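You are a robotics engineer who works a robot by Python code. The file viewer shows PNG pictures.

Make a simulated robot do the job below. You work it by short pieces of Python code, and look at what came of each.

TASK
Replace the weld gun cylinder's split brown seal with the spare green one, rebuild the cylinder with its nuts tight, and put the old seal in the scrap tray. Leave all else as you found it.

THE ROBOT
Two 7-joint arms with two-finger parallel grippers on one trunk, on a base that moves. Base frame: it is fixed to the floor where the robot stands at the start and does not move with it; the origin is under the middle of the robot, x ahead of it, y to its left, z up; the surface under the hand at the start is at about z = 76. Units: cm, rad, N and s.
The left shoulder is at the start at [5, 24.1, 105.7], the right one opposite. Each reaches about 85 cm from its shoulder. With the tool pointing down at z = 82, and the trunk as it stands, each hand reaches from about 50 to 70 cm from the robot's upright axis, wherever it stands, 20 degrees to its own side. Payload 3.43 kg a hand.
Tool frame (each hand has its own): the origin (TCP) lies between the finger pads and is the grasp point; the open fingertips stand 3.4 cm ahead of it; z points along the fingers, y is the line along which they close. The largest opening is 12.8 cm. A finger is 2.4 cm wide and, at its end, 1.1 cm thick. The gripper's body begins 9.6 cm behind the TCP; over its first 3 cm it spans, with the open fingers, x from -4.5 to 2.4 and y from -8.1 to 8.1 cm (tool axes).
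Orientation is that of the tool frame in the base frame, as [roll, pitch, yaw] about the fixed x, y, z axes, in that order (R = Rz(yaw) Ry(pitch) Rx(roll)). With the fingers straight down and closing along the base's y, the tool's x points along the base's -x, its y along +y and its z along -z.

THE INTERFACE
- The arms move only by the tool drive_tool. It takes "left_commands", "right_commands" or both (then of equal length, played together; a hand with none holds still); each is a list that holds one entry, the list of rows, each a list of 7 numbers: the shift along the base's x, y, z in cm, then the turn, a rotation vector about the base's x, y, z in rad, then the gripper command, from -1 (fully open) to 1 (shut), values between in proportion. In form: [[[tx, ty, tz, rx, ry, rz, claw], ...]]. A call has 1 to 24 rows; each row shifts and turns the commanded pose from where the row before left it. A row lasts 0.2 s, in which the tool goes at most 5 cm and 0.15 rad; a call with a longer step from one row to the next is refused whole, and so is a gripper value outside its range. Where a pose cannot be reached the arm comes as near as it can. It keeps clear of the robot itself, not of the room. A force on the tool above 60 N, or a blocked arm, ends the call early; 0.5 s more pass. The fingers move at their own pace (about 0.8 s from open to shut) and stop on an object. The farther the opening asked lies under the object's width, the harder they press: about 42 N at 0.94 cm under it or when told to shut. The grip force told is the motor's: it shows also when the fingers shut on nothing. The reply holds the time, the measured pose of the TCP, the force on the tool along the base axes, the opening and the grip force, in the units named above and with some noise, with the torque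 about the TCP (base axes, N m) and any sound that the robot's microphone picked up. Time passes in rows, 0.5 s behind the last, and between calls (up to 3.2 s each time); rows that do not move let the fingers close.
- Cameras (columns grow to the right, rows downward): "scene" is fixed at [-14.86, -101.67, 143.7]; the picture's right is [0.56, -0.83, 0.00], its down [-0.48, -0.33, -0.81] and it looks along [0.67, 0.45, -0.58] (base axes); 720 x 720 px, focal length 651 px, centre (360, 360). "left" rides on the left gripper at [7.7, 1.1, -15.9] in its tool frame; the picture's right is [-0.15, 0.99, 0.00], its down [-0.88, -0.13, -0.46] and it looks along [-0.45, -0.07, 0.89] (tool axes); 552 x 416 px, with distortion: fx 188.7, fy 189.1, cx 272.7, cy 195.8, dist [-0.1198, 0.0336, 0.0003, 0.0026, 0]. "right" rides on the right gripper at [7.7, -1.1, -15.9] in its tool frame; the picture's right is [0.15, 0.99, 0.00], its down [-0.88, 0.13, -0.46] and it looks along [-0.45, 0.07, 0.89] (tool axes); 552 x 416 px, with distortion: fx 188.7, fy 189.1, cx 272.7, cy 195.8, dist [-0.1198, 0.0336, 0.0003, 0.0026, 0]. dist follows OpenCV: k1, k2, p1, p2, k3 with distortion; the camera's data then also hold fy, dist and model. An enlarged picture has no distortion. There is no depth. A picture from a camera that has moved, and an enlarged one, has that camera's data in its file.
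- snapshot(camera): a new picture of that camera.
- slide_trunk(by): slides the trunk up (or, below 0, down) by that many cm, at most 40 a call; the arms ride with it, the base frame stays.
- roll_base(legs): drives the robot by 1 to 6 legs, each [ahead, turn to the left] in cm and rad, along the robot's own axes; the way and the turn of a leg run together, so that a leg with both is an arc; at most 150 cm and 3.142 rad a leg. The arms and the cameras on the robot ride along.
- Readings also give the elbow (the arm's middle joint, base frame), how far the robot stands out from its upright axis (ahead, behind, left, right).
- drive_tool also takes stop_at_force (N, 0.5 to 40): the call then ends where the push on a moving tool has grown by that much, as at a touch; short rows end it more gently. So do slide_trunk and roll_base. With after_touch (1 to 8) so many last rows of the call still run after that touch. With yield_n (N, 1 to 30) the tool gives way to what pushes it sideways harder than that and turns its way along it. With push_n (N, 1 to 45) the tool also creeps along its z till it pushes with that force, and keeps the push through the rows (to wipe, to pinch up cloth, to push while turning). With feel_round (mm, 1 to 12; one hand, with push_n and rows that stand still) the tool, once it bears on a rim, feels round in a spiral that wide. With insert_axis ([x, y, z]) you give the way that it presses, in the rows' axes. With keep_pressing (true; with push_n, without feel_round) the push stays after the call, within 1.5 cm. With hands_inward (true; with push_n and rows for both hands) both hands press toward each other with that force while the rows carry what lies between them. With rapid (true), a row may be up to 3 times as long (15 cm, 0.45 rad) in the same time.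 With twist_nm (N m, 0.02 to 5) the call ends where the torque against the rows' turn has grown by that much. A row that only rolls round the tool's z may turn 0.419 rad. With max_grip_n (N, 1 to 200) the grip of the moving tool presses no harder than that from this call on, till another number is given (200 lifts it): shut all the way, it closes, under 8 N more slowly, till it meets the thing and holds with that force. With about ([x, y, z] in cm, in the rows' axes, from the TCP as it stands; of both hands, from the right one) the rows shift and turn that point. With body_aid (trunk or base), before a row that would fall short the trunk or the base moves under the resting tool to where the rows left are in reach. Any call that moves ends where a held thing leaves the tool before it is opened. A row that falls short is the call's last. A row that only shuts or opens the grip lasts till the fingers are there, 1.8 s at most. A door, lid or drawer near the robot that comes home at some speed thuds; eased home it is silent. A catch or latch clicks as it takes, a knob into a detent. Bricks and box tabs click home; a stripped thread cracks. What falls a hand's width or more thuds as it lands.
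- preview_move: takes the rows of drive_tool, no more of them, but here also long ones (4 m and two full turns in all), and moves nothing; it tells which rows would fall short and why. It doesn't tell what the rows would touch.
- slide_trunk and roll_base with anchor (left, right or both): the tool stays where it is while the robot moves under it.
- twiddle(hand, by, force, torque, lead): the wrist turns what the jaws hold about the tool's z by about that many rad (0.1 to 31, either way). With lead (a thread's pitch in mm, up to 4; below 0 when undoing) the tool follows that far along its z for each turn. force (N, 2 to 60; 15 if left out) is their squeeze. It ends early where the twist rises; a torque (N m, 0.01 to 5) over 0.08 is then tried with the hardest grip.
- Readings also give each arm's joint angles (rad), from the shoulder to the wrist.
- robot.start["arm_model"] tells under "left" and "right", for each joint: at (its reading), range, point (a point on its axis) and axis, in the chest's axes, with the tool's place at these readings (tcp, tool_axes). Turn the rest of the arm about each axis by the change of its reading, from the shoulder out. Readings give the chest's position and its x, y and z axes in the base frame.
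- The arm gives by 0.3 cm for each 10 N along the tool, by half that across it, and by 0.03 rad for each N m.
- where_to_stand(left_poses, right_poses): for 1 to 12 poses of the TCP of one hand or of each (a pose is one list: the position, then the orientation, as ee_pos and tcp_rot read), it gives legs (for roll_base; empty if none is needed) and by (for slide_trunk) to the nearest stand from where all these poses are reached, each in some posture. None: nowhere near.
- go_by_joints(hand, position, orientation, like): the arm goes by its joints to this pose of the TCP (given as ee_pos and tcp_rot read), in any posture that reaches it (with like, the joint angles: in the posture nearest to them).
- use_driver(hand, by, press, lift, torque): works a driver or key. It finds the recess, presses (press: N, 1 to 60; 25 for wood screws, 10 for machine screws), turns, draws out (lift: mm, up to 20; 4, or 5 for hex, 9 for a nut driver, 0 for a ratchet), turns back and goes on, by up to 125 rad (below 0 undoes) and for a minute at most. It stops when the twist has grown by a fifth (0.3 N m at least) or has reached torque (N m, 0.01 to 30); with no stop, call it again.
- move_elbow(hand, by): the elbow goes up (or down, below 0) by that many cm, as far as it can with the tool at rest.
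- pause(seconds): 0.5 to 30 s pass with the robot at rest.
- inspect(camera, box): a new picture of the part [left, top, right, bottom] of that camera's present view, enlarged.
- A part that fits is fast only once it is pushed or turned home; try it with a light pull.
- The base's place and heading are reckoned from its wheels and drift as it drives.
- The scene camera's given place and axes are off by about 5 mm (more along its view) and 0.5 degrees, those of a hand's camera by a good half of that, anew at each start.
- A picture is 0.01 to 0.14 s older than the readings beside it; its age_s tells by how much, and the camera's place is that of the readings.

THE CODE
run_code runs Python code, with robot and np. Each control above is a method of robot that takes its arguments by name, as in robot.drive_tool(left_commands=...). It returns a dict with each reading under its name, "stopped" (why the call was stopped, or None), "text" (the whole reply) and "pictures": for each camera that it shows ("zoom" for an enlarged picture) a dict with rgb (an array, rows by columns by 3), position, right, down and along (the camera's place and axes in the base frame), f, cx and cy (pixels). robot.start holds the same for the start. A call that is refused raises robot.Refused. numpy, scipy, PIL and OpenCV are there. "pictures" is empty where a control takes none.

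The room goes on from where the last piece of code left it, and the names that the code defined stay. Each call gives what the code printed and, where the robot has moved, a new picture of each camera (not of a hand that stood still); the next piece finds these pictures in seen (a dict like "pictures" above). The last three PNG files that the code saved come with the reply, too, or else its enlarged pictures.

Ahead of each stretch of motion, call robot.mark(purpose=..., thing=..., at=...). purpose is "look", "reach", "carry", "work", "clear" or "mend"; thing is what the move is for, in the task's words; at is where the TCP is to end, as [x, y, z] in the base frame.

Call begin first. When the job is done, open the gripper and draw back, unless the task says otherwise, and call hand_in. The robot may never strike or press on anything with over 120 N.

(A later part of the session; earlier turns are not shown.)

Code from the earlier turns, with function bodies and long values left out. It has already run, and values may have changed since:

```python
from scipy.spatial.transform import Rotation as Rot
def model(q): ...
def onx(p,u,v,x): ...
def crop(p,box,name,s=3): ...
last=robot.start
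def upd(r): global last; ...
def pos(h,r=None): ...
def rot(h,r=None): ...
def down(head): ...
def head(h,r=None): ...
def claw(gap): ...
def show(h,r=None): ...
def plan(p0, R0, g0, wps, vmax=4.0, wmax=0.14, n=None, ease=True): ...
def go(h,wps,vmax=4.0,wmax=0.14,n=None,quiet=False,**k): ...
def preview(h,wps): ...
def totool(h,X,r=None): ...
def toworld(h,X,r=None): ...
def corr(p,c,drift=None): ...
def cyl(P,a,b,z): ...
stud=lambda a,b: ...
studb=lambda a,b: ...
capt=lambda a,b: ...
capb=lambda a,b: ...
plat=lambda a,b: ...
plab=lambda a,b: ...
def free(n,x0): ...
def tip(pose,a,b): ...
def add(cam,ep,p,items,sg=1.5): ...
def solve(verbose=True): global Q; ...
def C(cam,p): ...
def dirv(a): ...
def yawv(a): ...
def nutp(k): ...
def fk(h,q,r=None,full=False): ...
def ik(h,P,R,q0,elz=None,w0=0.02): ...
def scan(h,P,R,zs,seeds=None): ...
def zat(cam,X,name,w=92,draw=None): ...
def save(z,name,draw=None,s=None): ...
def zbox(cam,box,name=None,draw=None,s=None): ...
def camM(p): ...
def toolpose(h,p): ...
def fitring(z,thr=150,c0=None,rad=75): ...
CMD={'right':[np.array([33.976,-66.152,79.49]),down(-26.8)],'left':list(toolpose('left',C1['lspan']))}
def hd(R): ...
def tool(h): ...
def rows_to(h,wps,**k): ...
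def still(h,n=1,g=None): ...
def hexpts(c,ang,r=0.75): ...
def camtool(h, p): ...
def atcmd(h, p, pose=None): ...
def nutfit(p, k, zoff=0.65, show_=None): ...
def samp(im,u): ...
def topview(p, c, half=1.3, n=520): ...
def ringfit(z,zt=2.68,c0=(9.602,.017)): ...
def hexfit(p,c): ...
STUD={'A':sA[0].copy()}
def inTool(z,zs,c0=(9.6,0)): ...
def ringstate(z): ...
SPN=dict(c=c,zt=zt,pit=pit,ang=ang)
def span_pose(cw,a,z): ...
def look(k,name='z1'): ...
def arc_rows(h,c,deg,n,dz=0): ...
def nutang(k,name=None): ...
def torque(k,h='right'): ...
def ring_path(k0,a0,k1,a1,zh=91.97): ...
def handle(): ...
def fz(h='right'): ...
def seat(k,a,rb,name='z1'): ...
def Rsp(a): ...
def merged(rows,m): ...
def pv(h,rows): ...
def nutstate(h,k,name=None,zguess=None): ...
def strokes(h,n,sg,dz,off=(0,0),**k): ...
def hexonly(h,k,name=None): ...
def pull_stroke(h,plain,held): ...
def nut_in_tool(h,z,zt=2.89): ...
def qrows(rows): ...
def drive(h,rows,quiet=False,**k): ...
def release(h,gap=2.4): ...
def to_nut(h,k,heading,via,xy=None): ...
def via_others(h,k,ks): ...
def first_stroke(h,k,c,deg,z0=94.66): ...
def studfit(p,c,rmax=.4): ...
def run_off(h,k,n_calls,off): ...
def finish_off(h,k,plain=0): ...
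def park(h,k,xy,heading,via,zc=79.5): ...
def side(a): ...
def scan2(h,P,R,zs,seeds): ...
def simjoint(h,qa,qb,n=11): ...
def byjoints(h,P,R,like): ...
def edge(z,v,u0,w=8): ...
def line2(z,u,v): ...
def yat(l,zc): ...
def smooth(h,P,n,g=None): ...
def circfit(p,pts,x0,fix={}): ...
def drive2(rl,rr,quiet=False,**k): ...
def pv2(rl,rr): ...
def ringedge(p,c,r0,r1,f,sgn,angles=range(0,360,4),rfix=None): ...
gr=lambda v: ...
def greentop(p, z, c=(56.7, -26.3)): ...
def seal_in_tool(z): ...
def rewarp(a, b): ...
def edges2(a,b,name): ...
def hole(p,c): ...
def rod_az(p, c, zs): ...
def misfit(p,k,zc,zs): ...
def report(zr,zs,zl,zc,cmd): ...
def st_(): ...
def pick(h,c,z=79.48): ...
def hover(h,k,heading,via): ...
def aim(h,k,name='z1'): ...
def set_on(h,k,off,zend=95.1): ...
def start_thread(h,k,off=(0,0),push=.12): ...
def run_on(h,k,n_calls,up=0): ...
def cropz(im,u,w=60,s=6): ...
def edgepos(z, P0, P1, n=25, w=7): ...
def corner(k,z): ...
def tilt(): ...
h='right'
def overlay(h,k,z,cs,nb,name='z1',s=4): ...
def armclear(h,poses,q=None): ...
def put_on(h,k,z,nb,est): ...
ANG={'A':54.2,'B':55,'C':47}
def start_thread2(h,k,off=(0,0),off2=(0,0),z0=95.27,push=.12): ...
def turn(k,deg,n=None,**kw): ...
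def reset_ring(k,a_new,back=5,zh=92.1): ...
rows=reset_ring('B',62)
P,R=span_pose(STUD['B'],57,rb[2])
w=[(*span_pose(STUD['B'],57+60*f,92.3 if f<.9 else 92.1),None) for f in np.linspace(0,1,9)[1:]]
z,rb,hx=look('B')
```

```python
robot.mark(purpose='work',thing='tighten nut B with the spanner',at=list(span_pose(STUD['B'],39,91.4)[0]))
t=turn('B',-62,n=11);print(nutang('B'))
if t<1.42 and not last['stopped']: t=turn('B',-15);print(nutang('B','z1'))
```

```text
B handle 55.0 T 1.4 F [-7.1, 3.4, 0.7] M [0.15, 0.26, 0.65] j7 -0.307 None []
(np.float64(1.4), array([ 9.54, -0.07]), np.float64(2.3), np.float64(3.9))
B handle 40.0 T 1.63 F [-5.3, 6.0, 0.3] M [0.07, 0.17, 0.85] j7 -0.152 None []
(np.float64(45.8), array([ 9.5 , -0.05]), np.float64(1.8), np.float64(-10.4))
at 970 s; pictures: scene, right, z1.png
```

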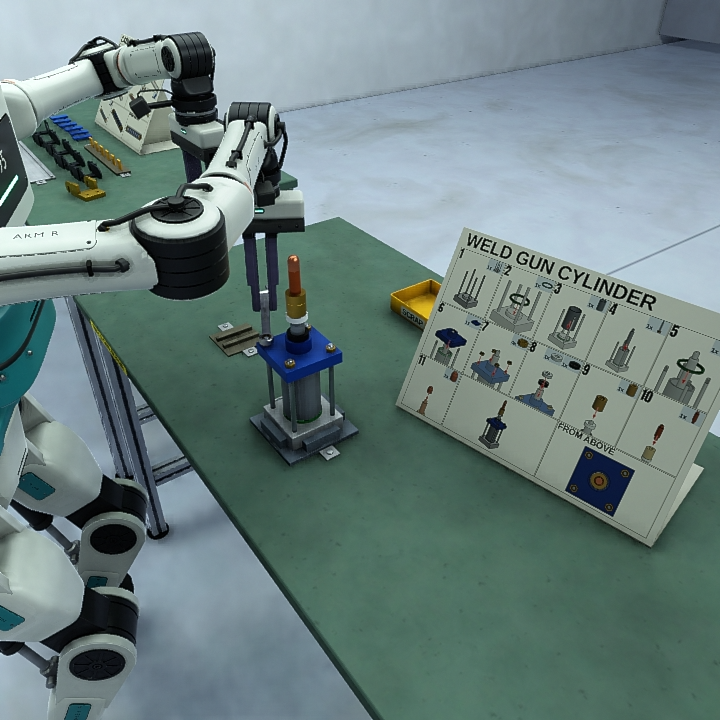

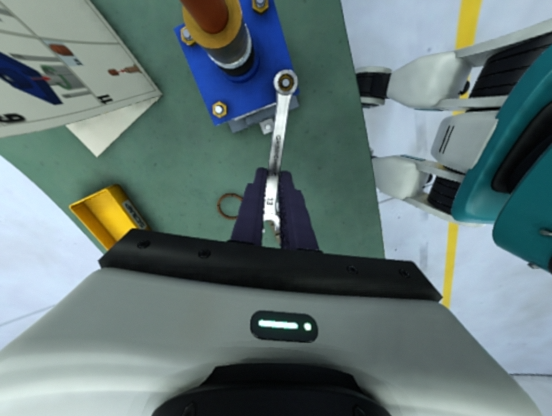

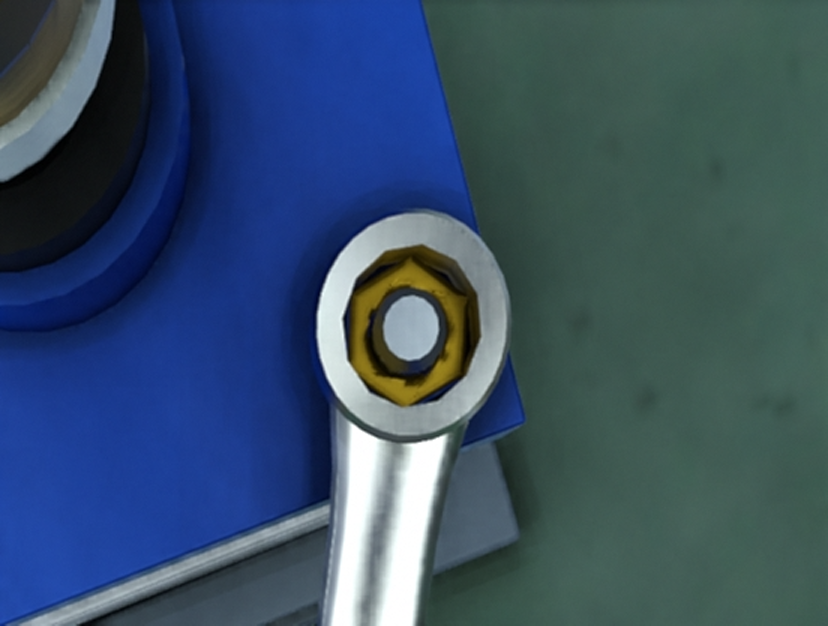

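```python
def ringstate(z):
    best=None
    for zt0 in (SPN['zt'],2.68,3.2):
        for y0 in (SPN['c'][1],-.2,.1):
            f=ringfit(z,zt0,c0=(SPN['c'][0],y0))
            if best is None or f[4]<best[0][4]: best=(f,zt0)
            if f[4]<.004: break
        if best[0][4]<.004: break
    f,zt0=best;k=f[2]/0.723;zt=-15.8+(zt0+15.8)/k;f=ringfit(z,zt,c0=(7.7+(f[0]-7.7)/k,-1.1+(f[1]+1.1)/k))
    if f[4]>.006: print('poor ring fit',f)
    pit=np.arcsin((2.68-zt)/9.6);return f[:2],zt,pit,f[3]
print(nutang('B'))
def lift_off(k,back):
    robot.mark(purpose='clear',thing='spanner off nut '+k,at=list(CMD[h][0]+[0,0,1]))
    drive(h,arc_rows(h,STUD[k],back,2)+still(h,2),quiet=True);F=np.array(last['right_mean force']);print('eased',torque(k),F,last['right_moment'])
    d=np.clip(F[:2]*.04,-.15,.15)
    drive(h,[[d[0],d[1],.15,0,0,0,1],[0,0,.35,0,0,0,1],[0,0,.5,0,0,0,1]]+still(h,2),quiet=True);print('lifted',last['right_mean force'])
    s0=STUD[k].copy();z,rb,hx=look(k);STUD[k]=s0;return rb,hx
rb,hx=lift_off('B',5.5)
```

```text
(np.float64(45.6), array([ 9.53, -0.28]), np.float64(-2.5), np.float64(-2.2))
eased 0.02 [ 1.11  1.75 -0.71] [0.05, -0.03, -0.02]
lifted [-0.07, 0.1, -0.6]
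ring bottom [ 42.348 -47.367  92.515] pitch -2.37 ang -1.1 stud [ 42.415 -47.382  92.169] 0.299 off [ 0.067 -0.015] hex [ 42.338 -47.411   0.6    47.503   0.021] F [-0.1, 1.3, -1.3] [0.04, -0.01, -0.03]
at 972 s; pictures: scene, right, z1.png
```

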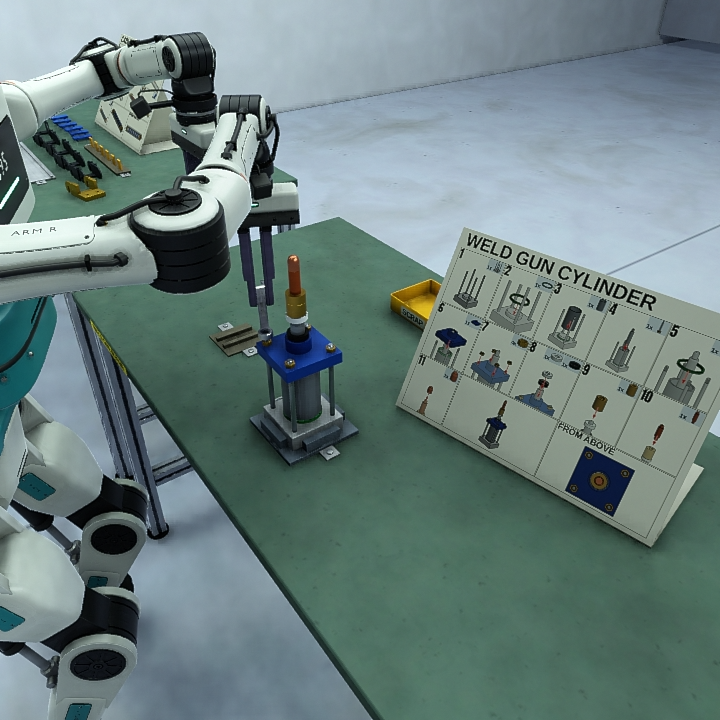

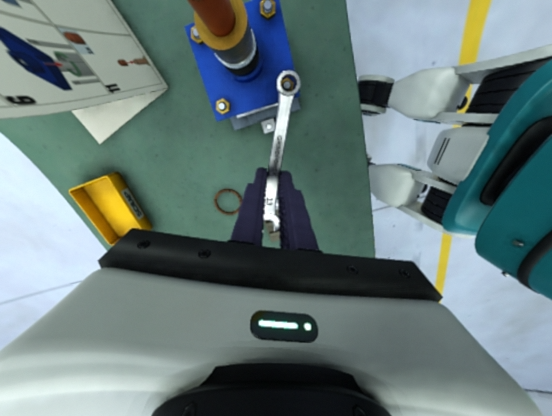

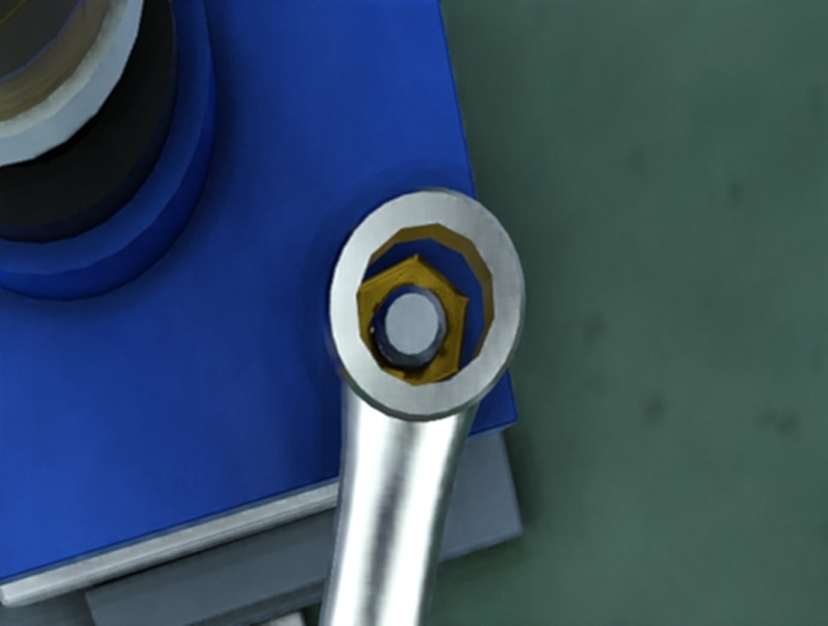

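```python
ANG['B']=45.7
STUD['A']=np.array([40.15,-53.58,Q['zs']])
def ring_path2(k0,a0,k1,a1,zh=92.1):
    c0=STUD[k0];c1=STUD[k1];cc=cyl(Q,0,0,0)
    t0=np.degrees(np.arctan2(*(c0-cc)[1::-1]));t1=np.degrees(np.arctan2(*(c1-cc)[1::-1]));dt=(t1-t0+180)%360-180
    if abs(dt)>150: dt=np.sign(a1-a0)*180
    w=[(*span_pose(c0,a0+(a1-a0)*.04,93.2),None)]
    for f in(.2,.4,.6,.8): w.append((*span_pose(cc+4.7*dirv(t0+dt*f),a0+(a1-a0)*f,93.4),None))
    w.append((*span_pose(c1,a1,92.9),None))
    r2=rows_to(h,w,vmax=2.6,wmax=.145)
    r3=plan(w[-1][0],w[-1][1],1,[(*span_pose(c1,a1,zh),None)],vmax=.45,ease=False)
    return r2+r3+still('right',3)
robot.mark(purpose='carry',thing='spanner to nut A',at=list(span_pose(STUD['A'],173.5,92.1)[0]))
rows=ring_path2('B',handle(),'A',173.5)
if pv(h,rows):
    drive(h,rows);z,rb,hx=look('A')
```

```text
every row is in reach
t=976.8 right p=[ 30.72 -52.56  95.68] head=-7.8 z=[ 0.039 -0.007 -0.999] F=[-0.3, 0.3, -0.5] M=[0.02, 0.02, -0.01] gap=1.33 g=41.5 j=[ 1.46  0.79 -1.32  2.09  1.56 -1.73 -2.48] el=[3.38, -65.36, 113.88] stop=None
   cmd [ 30.6   -52.35   95.579] -7.57 cam [ 30.737 -52.412  95.676] -7.61 meanF [0.19, 0.03, -1.26]
ring bottom [ 40.155 -53.592  92.01 ] pitch -2.89 ang -1.23 stud [ 40.031 -53.433  92.169] 0.302 off [-0.125  0.159] hex [ 40.    -53.413   0.665  52.54    0.018] F [-0.3, 0.3, -0.5] [0.02, 0.02, -0.01]
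at 977 s; pictures: scene, right, z1.png
```

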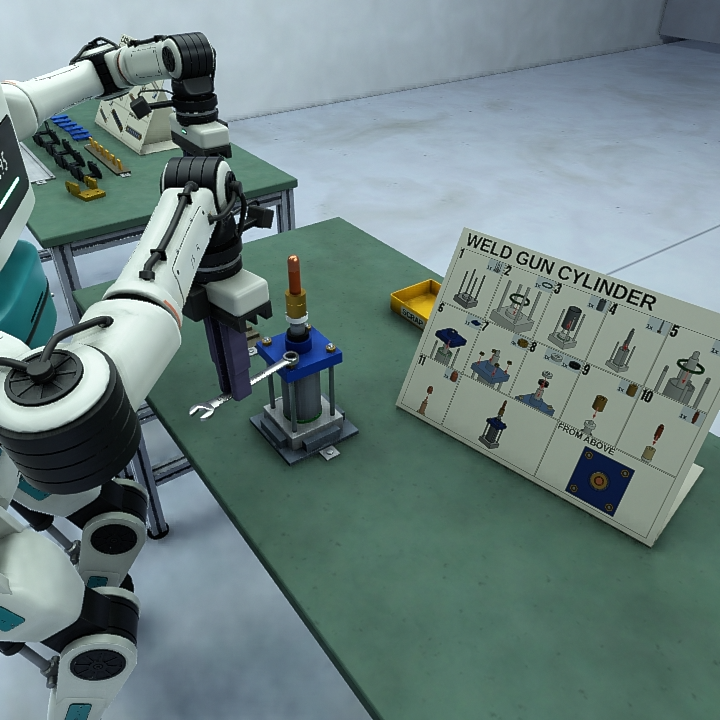

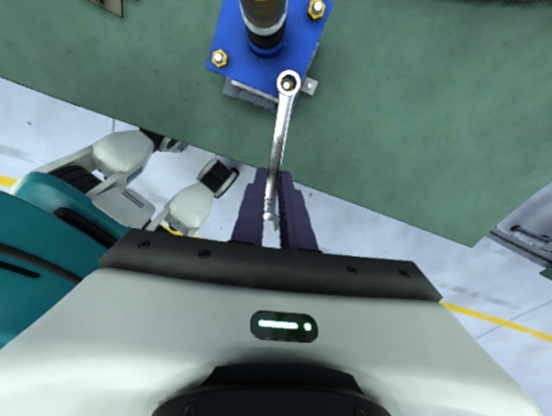

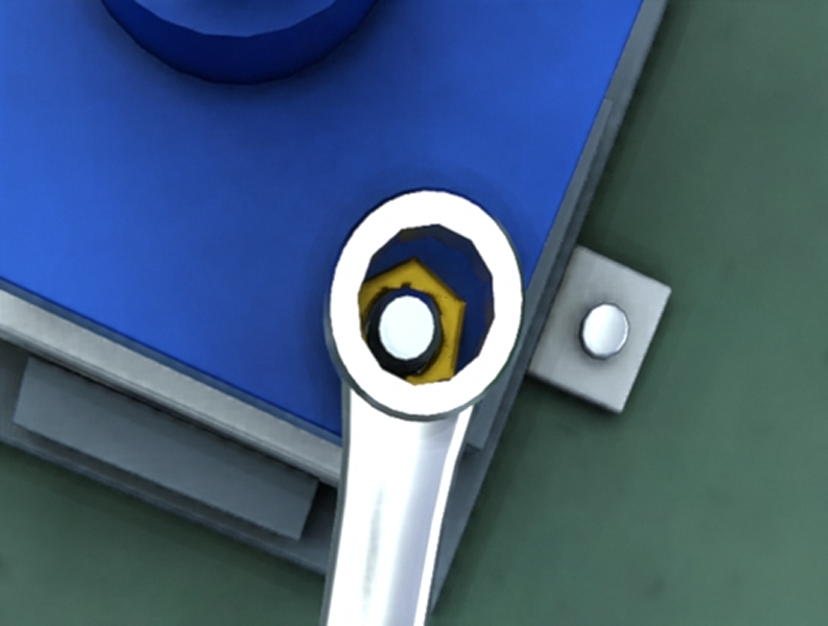

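```python
robot.mark(purpose='work',thing='tighten nut A with the spanner',at=list(span_pose(STUD['A'],90,91.35)[0]))
ok=seat('A',173,rb)
armclear(h,[span_pose(STUD['A'],a,91.35) for a in(150,120,100,86)]);print(np.degrees(np.arctan2(*(STUD['B']-STUD['A'])[1::-1])))
```

```text
ring bottom [ 40.044 -53.455  91.754] pitch -2.92 ang -0.82 stud [ 40.096 -53.443  92.169] 0.3 off [0.052 0.012] hex [ 40.101 -53.45    0.628  53.239   0.008] F [-0.1, -0.3, -1.4] [-0.02, 0.03, -0.01]
   fz -0.54
ring bottom [ 40.046 -53.461  91.359] pitch -3.06 ang -0.91 stud [ 40.025 -53.465  92.169] 0.303 off [-0.021 -0.004] hex [ 40.026 -53.452   0.613  53.62    0.007] F [-0.9, 0.4, -0.6] [-0.02, -0.03, 0.02]
seated True None -0.47
[ 31.7 -48.5  94.8] err 0.0 j [ 1.49  0.69 -1.37  2.15  1.55 -1.71 -1.92] el [  6.5 -65.1 113.6] wr [ 30.6 -47.9 118.4] forearm-electrode 19.2
[ 35.3 -45.   94.8] err 0.0 j [ 1.51  0.49 -1.4   2.05  1.54 -1.74 -1.3 ] el [ 12.3 -63.5 113.8] wr [ 34.7 -43.9 118.4] forearm-electrode 17.9
[ 38.5 -43.9  94.8] err 0.0 j [ 1.52  0.37 -1.41  1.92  1.53 -1.75 -0.96] el [ 15.7 -61.9 113.9] wr [ 38.3 -42.7 118.4] forearm-electrode 16.6
[ 40.8 -43.8  94.8] err 0.0 j [ 1.52  0.31 -1.42  1.81  1.52 -1.76 -0.76] el [ 17.5 -60.9 114. ] wr [ 40.9 -42.6 118.4] forearm-electrode 15.5
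69.44506841633863
at 979 s; pictures: scene, right, z1.png
```

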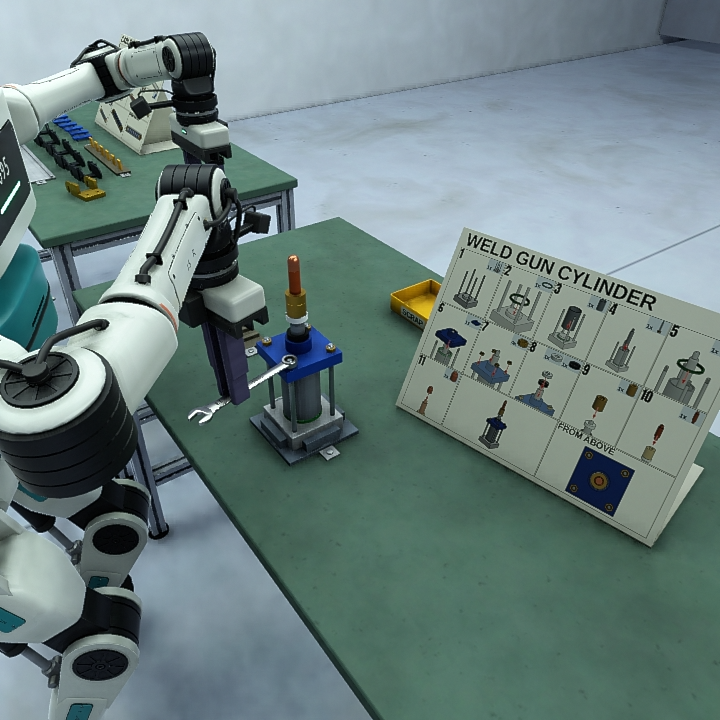

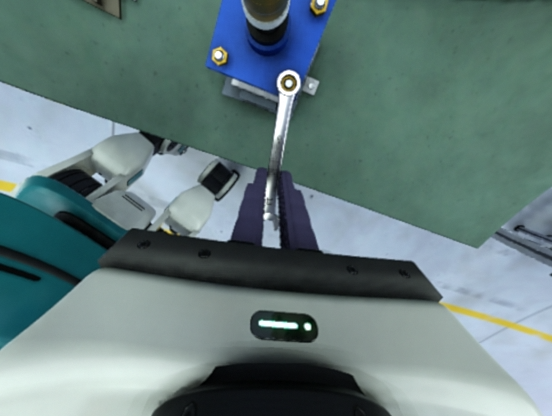

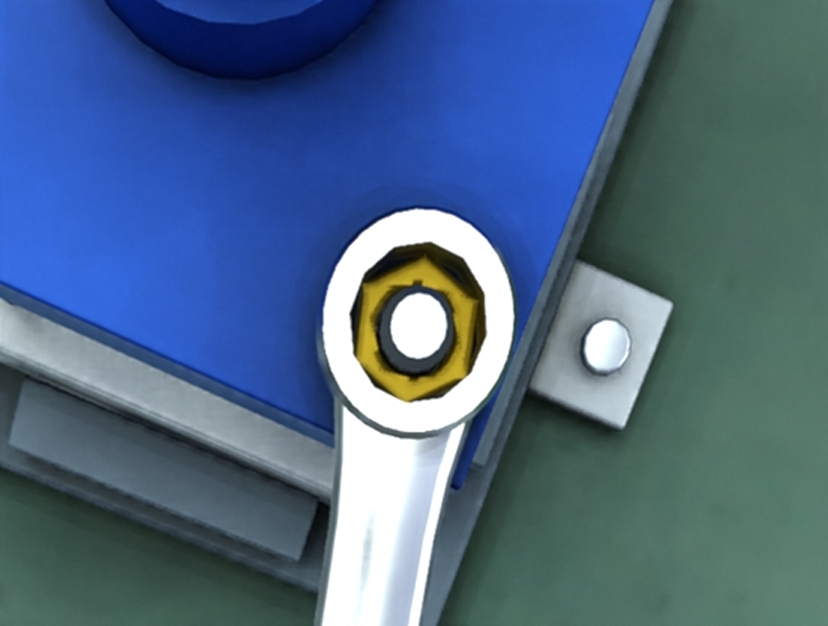

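```python
t=turn('A',-36,n=7);print(nutang('A'))
if t<.9 and not last['stopped']: t=turn('A',-36,n=7);print(nutang('A'))
if t<1.35 and not last['stopped']: t=turn('A',-17);print(nutang('A','z1'))
```

```text
A handle 136.7 T 0.32 F [1.2, -3.3, 0.1] M [-0.16, -0.01, 0.17] j7 -1.644 None []
(np.float64(21.2), array([ 9.52, -0.06]), np.float64(-3.4), np.float64(-1.1))
A handle 100.7 T 0.97 F [-3.5, -3.7, 0.3] M [-0.08, 0.1, 0.58] j7 -1.0 None []
(np.float64(45.6), array([ 9.52, -0.14]), np.float64(-2.9), np.float64(-1.4))
A handle 83.7 T 1.33 F [-8.0, -2.7, 2.7] M [-0.2, 0.17, 0.6] j7 -0.757 None []
(np.float64(28.3), array([ 9.51, -0.19]), np.float64(-2.9), np.float64(-1.6))
at 984 s; pictures: scene, right, z1.png
```

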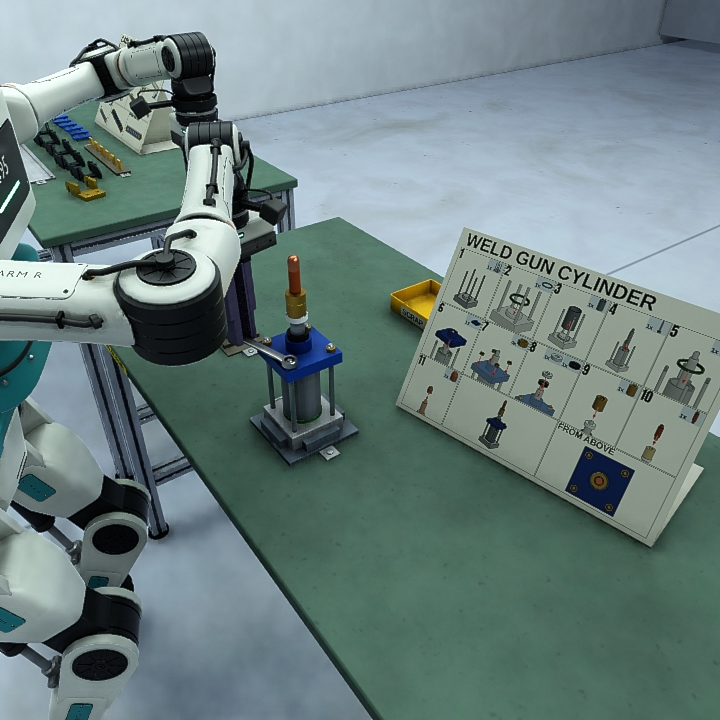

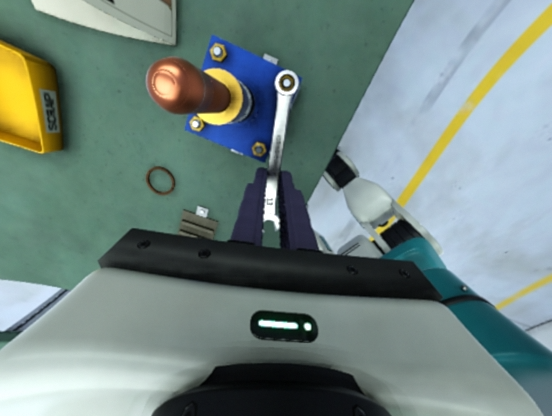

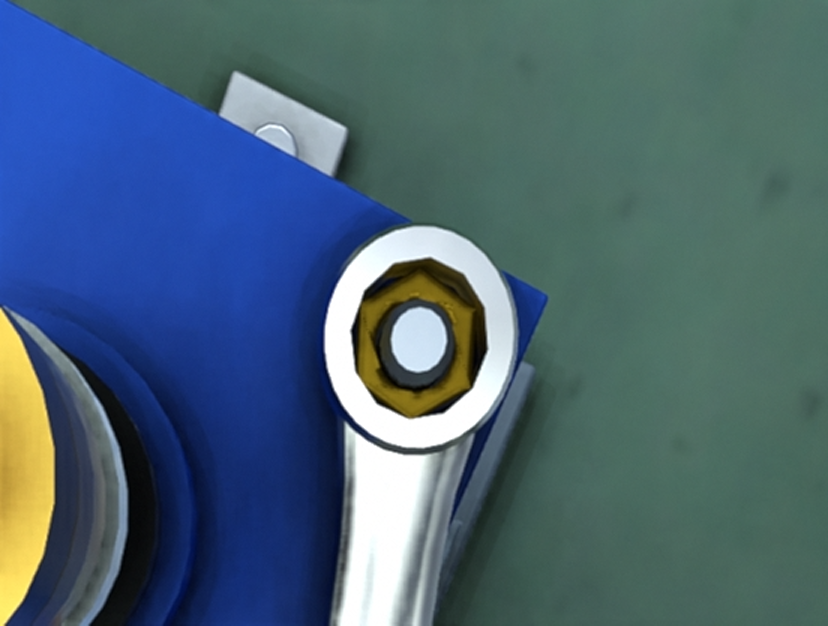

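```python
rb,hx=lift_off('A',5)
if rb[2]>92.15 and abs(SPN['pit'])<.08:
    a0=handle();robot.mark(purpose='work',thing='tighten nut A with the spanner',at=list(span_pose(STUD['A'],127,91.35)[0]))
    w=[(*span_pose(STUD['A'],a0+(148.3-a0)*f,92.4 if f<.9 else 92.12),None) for f in np.linspace(0,1,9)[1:]]
    drive(h,rows_to(h,w,vmax=3,wmax=.145)+still(h,3));z,rb,hx=look('A')
```

```text
eased 0.04 [-0.3  -2.06  0.33] [-0.13, 0.01, 0.02]
lifted [-0.18, -0.28, -0.8]
ring bottom [ 40.042 -53.555  92.424] pitch -2.68 ang -0.94 stud [ 40.043 -53.624  92.169] 0.301 off [ 0.001 -0.069] hex [ 40.04  -53.637   0.638  29.664   0.006] F [0.6, -0.6, -1.4] [0.01, 0.01, -0.03]
t=988.2 right p=[ 31.96 -48.58  95.48] head=-32.7 z=[ 0.037 -0.027 -0.999] F=[-0.1, -0.5, -0.2] M=[0.04, 0.03, 0.0] gap=1.33 g=42.1 j=[ 1.5   0.68 -1.38  2.13  1.56 -1.71 -1.9 ] el=[6.65, -65.23, 114.47] stop=None
   cmd [ 31.87  -48.29   95.599] -32.61 cam [ 32.033 -48.332  95.514] -32.5 meanF [0.12, -0.11, -0.67]
ring bottom [ 40.023 -53.464  92.08 ] pitch -2.89 ang -1.16 stud [ 39.998 -53.409  92.169] 0.301 off [-0.024  0.056] hex [ 40.012 -53.433   0.622  30.64    0.009] F [-0.1, -0.5, -0.2] [0.04, 0.03, 0.0]
at 988 s; pictures: scene, right, z1.png
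```

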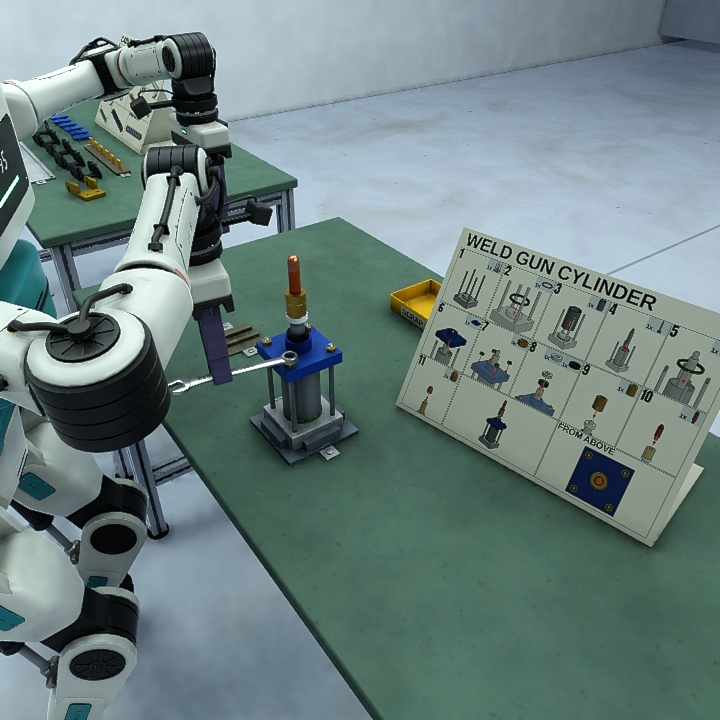

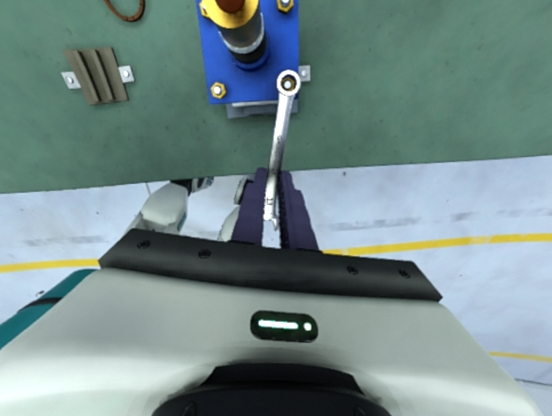

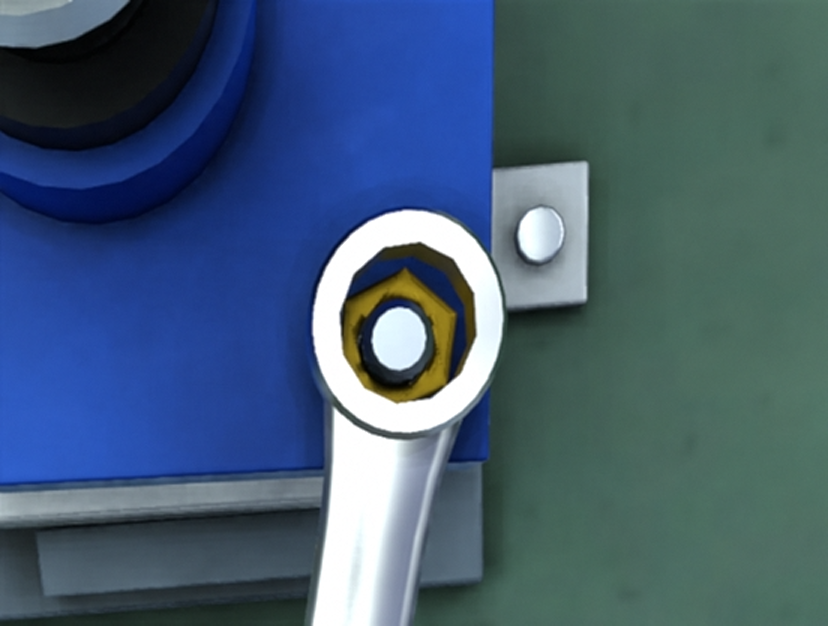

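```python
if seat('A',149.8,rb):
    t=turn('A',-20);print(nutang('A','z1'))
```

```text
ring bottom [ 39.999 -53.409  91.771] pitch -2.78 ang -0.81 stud [ 40.09  -53.421  92.169] 0.302 off [ 0.091 -0.012] hex [ 40.082 -53.428   0.63   30.46    0.01 ] F [-0.3, -0.5, -0.4] [-0.03, -0.02, 0.04]
   fz -0.45
ring bottom [ 40.089 -53.421  91.757] pitch -2.82 ang -0.96 stud [ 40.132 -53.5    92.169] 0.301 off [ 0.043 -0.079] hex [ 40.133 -53.483   0.62   29.628   0.01 ] F [0.2, -0.3, -0.2] [-0.04, 0.01, 0.0]
   fz -0.95
ring bottom [ 40.124 -53.5    91.755] pitch -2.84 ang -0.8 stud [ 40.123 -53.494  92.169] 0.301 off [-0.001  0.007] hex [ 40.13  -53.505   0.629  30.026   0.006] F [0.1, -0.1, -2.0] [0.01, 0.02, 0.0]
   fz -0.76
ring bottom [ 40.127 -53.5    91.377] pitch -2.88 ang -0.76 stud [ 40.122 -53.489  92.169] 0.301 off [-0.005  0.011] hex [ 40.125 -53.493   0.626  30.841   0.008] F [-1.1, 0.0, -0.5] [0.01, 0.04, -0.04]
seated True None -0.14
A handle 129.6 T 1.5 F [-5.1, -6.1, 1.5] M [-0.17, 0.42, 0.75] j7 -1.527 None []
(np.float64(15.8), array([ 9.51, -0.24]), np.float64(-3.4), np.float64(-2.3))
at 994 s; pictures: scene, right, z1.png
```

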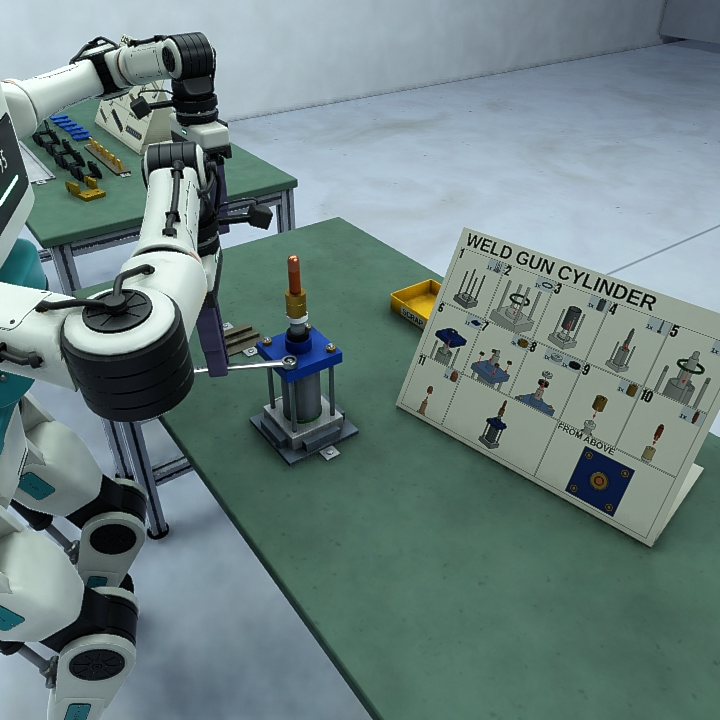

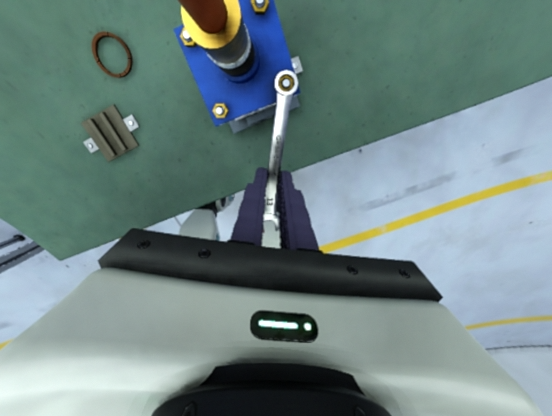

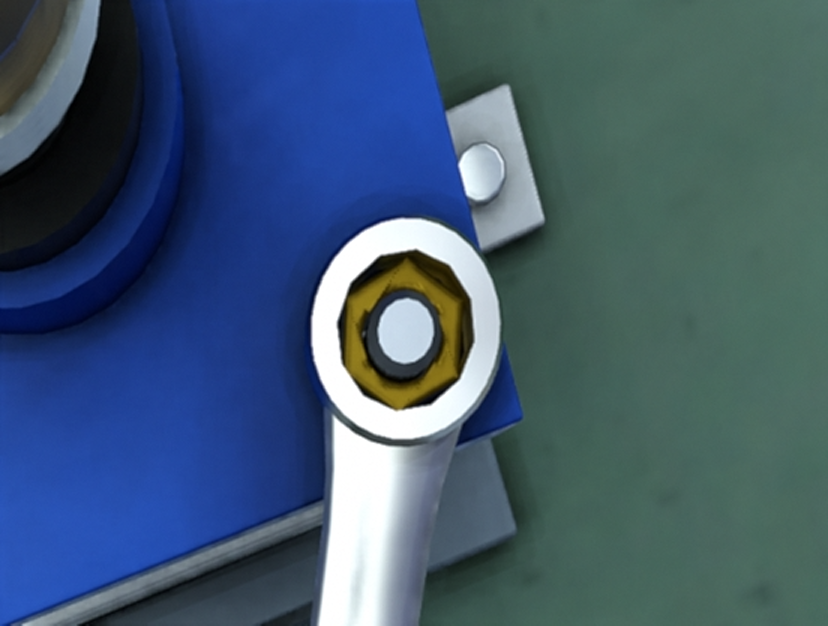

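```python
t=turn('A',-6);print(nutang('A'))
rb,hx=lift_off('A',6);ANG['A']=hx[3]
STUD['C']=np.array([48.5,-49.72,Q['zs']])
armclear(h,[span_pose(STUD['C'],a,91.35) for a in(106,70,40,20,5)])
if rb[2]>92.15 and abs(SPN['pit'])<.08:
    robot.mark(purpose='carry',thing='spanner to nut C',at=list(span_pose(STUD['C'],106.3,92.1)[0]))
    rows=ring_path2('A',handle(),'C',106.3)
    if pv(h,rows):
        drive(h,rows);z,rb,hx=look('C')
```

```text
A handle 123.6 T 1.6 F [-6.5, -6.6, 2.0] M [-0.13, 0.31, 0.73] j7 -1.405 None []
(np.float64(10.2), array([ 9.51, -0.26]), np.float64(-3.6), np.float64(-2.4))
eased 0.05 [ 1.17 -2.21 -0.8 ] [-0.05, -0.03, 0.0]
lifted [-0.08, -0.13, -0.99]
ring bottom [ 40.154 -53.571  92.334] pitch -3.14 ang -1.12 stud [ 40.155 -53.524  92.169] 0.3 off [0.001 0.047] hex [ 40.161 -53.545   0.626  11.186   0.008] F [-0.8, 0.0, -0.4] [0.01, 0.01, -0.02]
[ 46.  -40.4  94.8] err 0.0 j [ 1.53  0.13 -1.45  1.62  1.48 -1.71 -1.11] el [ 22.  -57.4 115.1] wr [ 45.7 -39.1 118.4] forearm-electrode 15.0
[ 52.  -40.7  94.8] err 0.0 j [ 1.54 -0.06 -1.45  1.26  1.47 -1.72 -0.66] el [ 25.8 -53.2 115.4] wr [ 52.4 -39.5 118.4] forearm-electrode 13.6
[ 56.  -43.6  94.8] err 0.0 j [ 1.55 -0.18 -1.44  0.9   1.45 -1.71 -0.37] el [ 27.9 -50.  115.9] wr [ 57.  -42.8 118.4] forearm-electrode 12.9
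[ 57.6 -46.6  94.8] err 0.0 j [ 1.56 -0.25 -1.44  0.66  1.45 -1.7  -0.2 ] el [ 28.9 -48.2 116.3] wr [ 58.9 -46.2 118.4] forearm-electrode 12.7
[ 58.1 -49.   94.8] err 0.0 j [ 1.57 -0.29 -1.43  0.48  1.45 -1.69 -0.07] el [ 29.5 -47.  116.6] wr [ 59.4 -49.  118.4] forearm-electrode 12.5
every row is in reach
t=999.4 right p=[ 46.14 -40.47  95.68] head=-74.5 z=[ 0.011 -0.056 -0.998] F=[1.3, 0.3, -0.7] M=[-0.01, 0.03, -0.01] gap=1.32 g=41.8 j=[ 1.58  0.12 -1.46  1.61  1.53 -1.71 -1.12] el=[21.94, -57.48, 115.82] stop=None
   cmd [ 45.94  -40.41   95.579] -74.84 cam [ 46.012 -40.354  95.629] -74.49 meanF [0.24, -0.1, -0.8]
ring bottom [ 48.496 -49.727  92.084] pitch -3.22 ang -1.01 stud [ 48.481 -49.811  92.169] 0.3 off [-0.015 -0.083] hex [ 48.491 -49.818   0.632  45.675   0.005] F [1.3, 0.3, -0.7] [-0.01, 0.03, -0.01]
at 999 s; pictures: scene, right, z1.png
```

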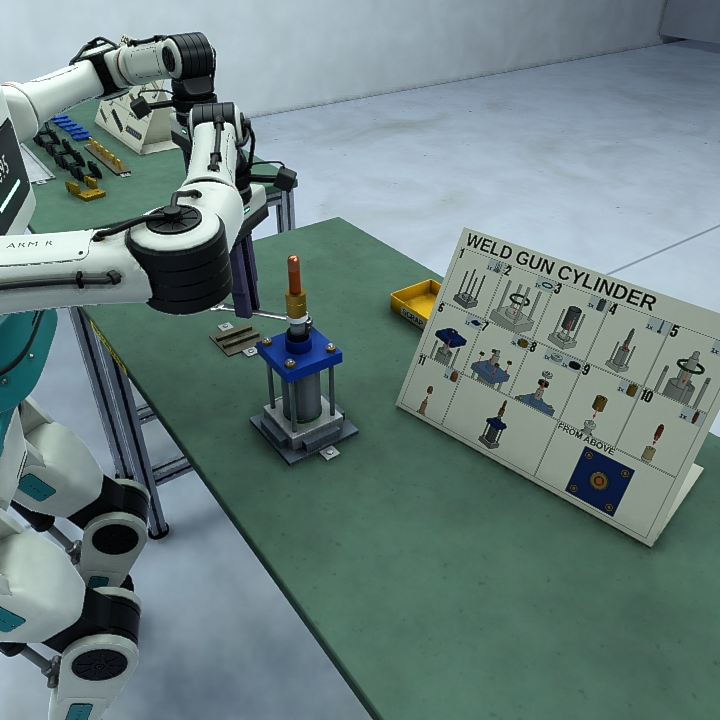

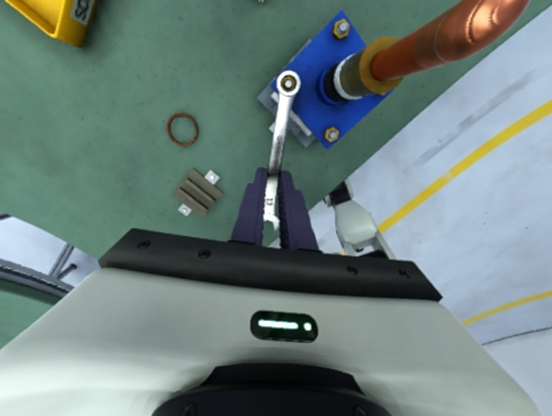

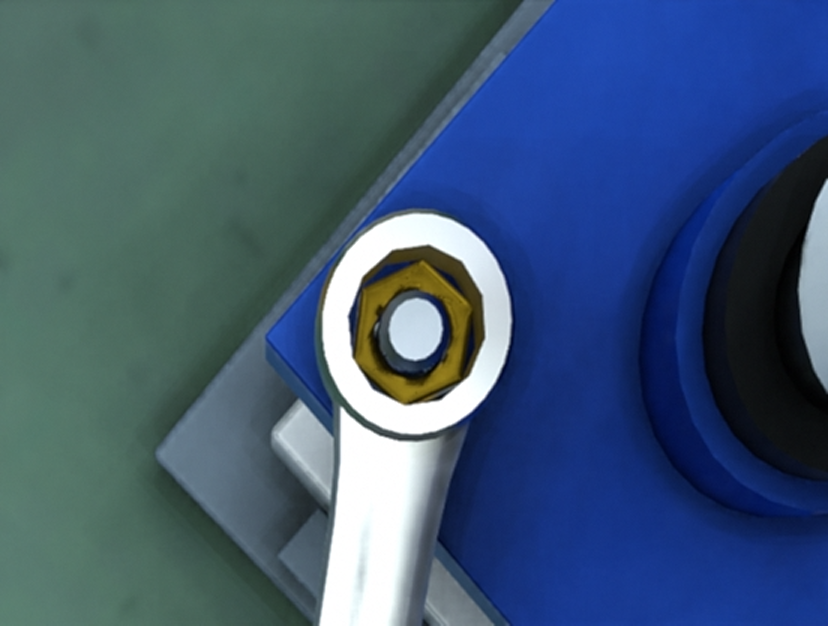

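```python
robot.mark(purpose='work',thing='tighten nut C with the spanner',at=list(span_pose(STUD['C'],10,91.35)[0]))
if seat('C',105.8,rb):
    if pv(h,arc_rows(h,STUD['C'],-66,12)):
        t=turn('C',-66,n=12);print(nutang('C','z1'))
        print(pv(h,arc_rows(h,STUD['C'],-42,14)))
```

```text
ring bottom [ 48.477 -49.801  91.795] pitch -3.03 ang -1.1 stud [ 48.568 -49.752  92.169] 0.302 off [0.091 0.049] hex [ 48.544 -49.778   0.61   46.471   0.013] F [-0.6, -0.1, 0.1] [-0.05, 0.01, 0.02]
   fz -0.25
ring bottom [ 48.55  -49.757  91.781] pitch -2.87 ang -1.14 stud [ 48.563 -49.774  92.169] 0.302 off [ 0.012 -0.017] hex [ 48.565 -49.782   0.629  46.311   0.006] F [0.0, -0.1, -1.5] [0.0, 0.0, -0.01]
   fz -0.62
ring bottom [ 48.55  -49.765  91.33 ] pitch -3.18 ang -0.86 stud [ 48.551 -49.751  92.169] 0.301 off [0.001 0.015] hex [ 48.561 -49.755   0.628  45.348   0.009] F [-0.4, -0.2, -0.5] [0.03, -0.03, 0.01]
seated True None -0.63
every row is in reach
C handle 39.6 T 1.23 F [-6.3, 2.7, -0.2] M [0.25, 0.23, 0.65] j7 -0.391 None []
(np.float64(45.0), array([ 9.49, -0.18]), np.float64(-3.3), np.float64(-1.8))
every row is in reach
True
at 1006 s; pictures: scene, right, z1.png
```

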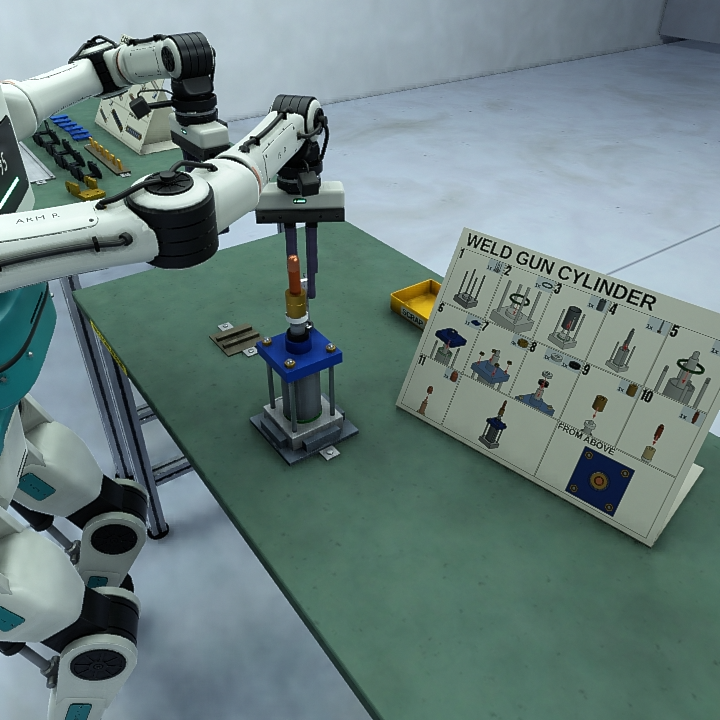

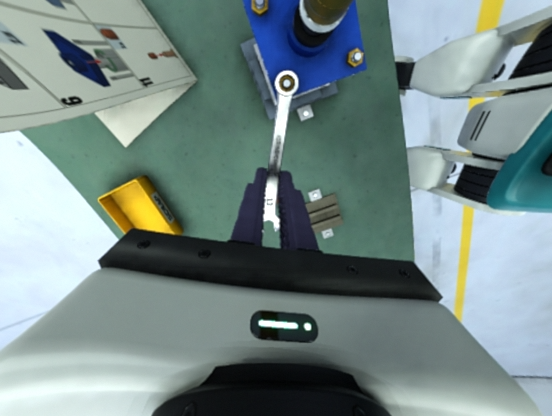

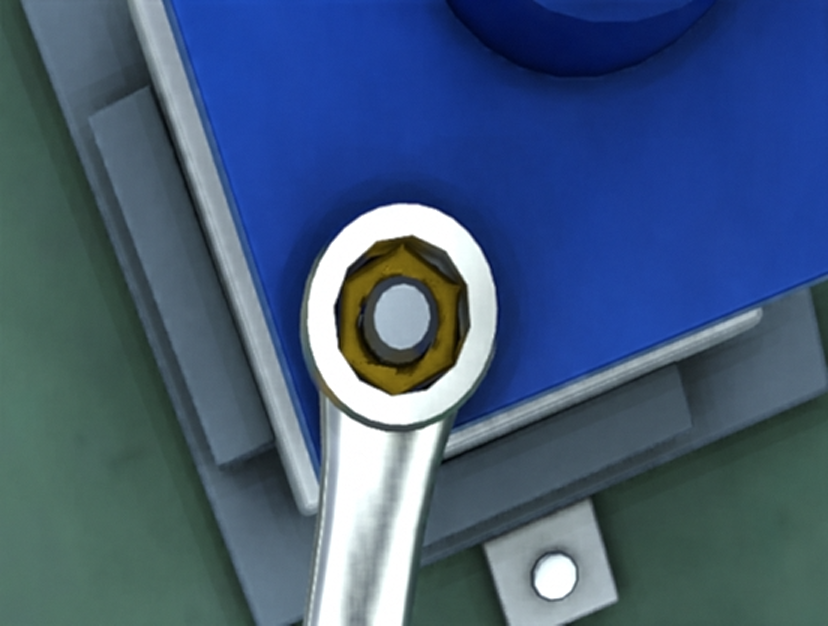

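```python
t=turn('C',-23);print(nutang('C'))
if t<1.5 and not last['stopped']: t=turn('C',-7);print(nutang('C'))
rb,hx=lift_off('C',6);ANG['C']=hx[3];print(handle())
```

```text
C handle 16.6 T 1.59 F [-6.1, 6.2, 0.0] M [0.19, 0.17, 0.85] j7 -0.206 None []
(np.float64(23.4), array([ 9.49, -0.28]), np.float64(-3.6), np.float64(-2.4))
eased 0.06 [-0.97  0.97 -0.48] [0.0, 0.02, -0.06]
lifted [-0.1, 0.13, -0.55]
ring bottom [ 48.522 -49.703  92.355] pitch -3.02 ang -0.82 stud [ 48.539 -49.761  92.169] 0.299 off [ 0.017 -0.058] hex [ 48.528 -49.764   0.633  23.802   0.009] F [0.5, 0.1, -0.5] [0.01, -0.01, -0.03]
22.56546079610922
at 1009 s; pictures: scene, right, z1.png
```

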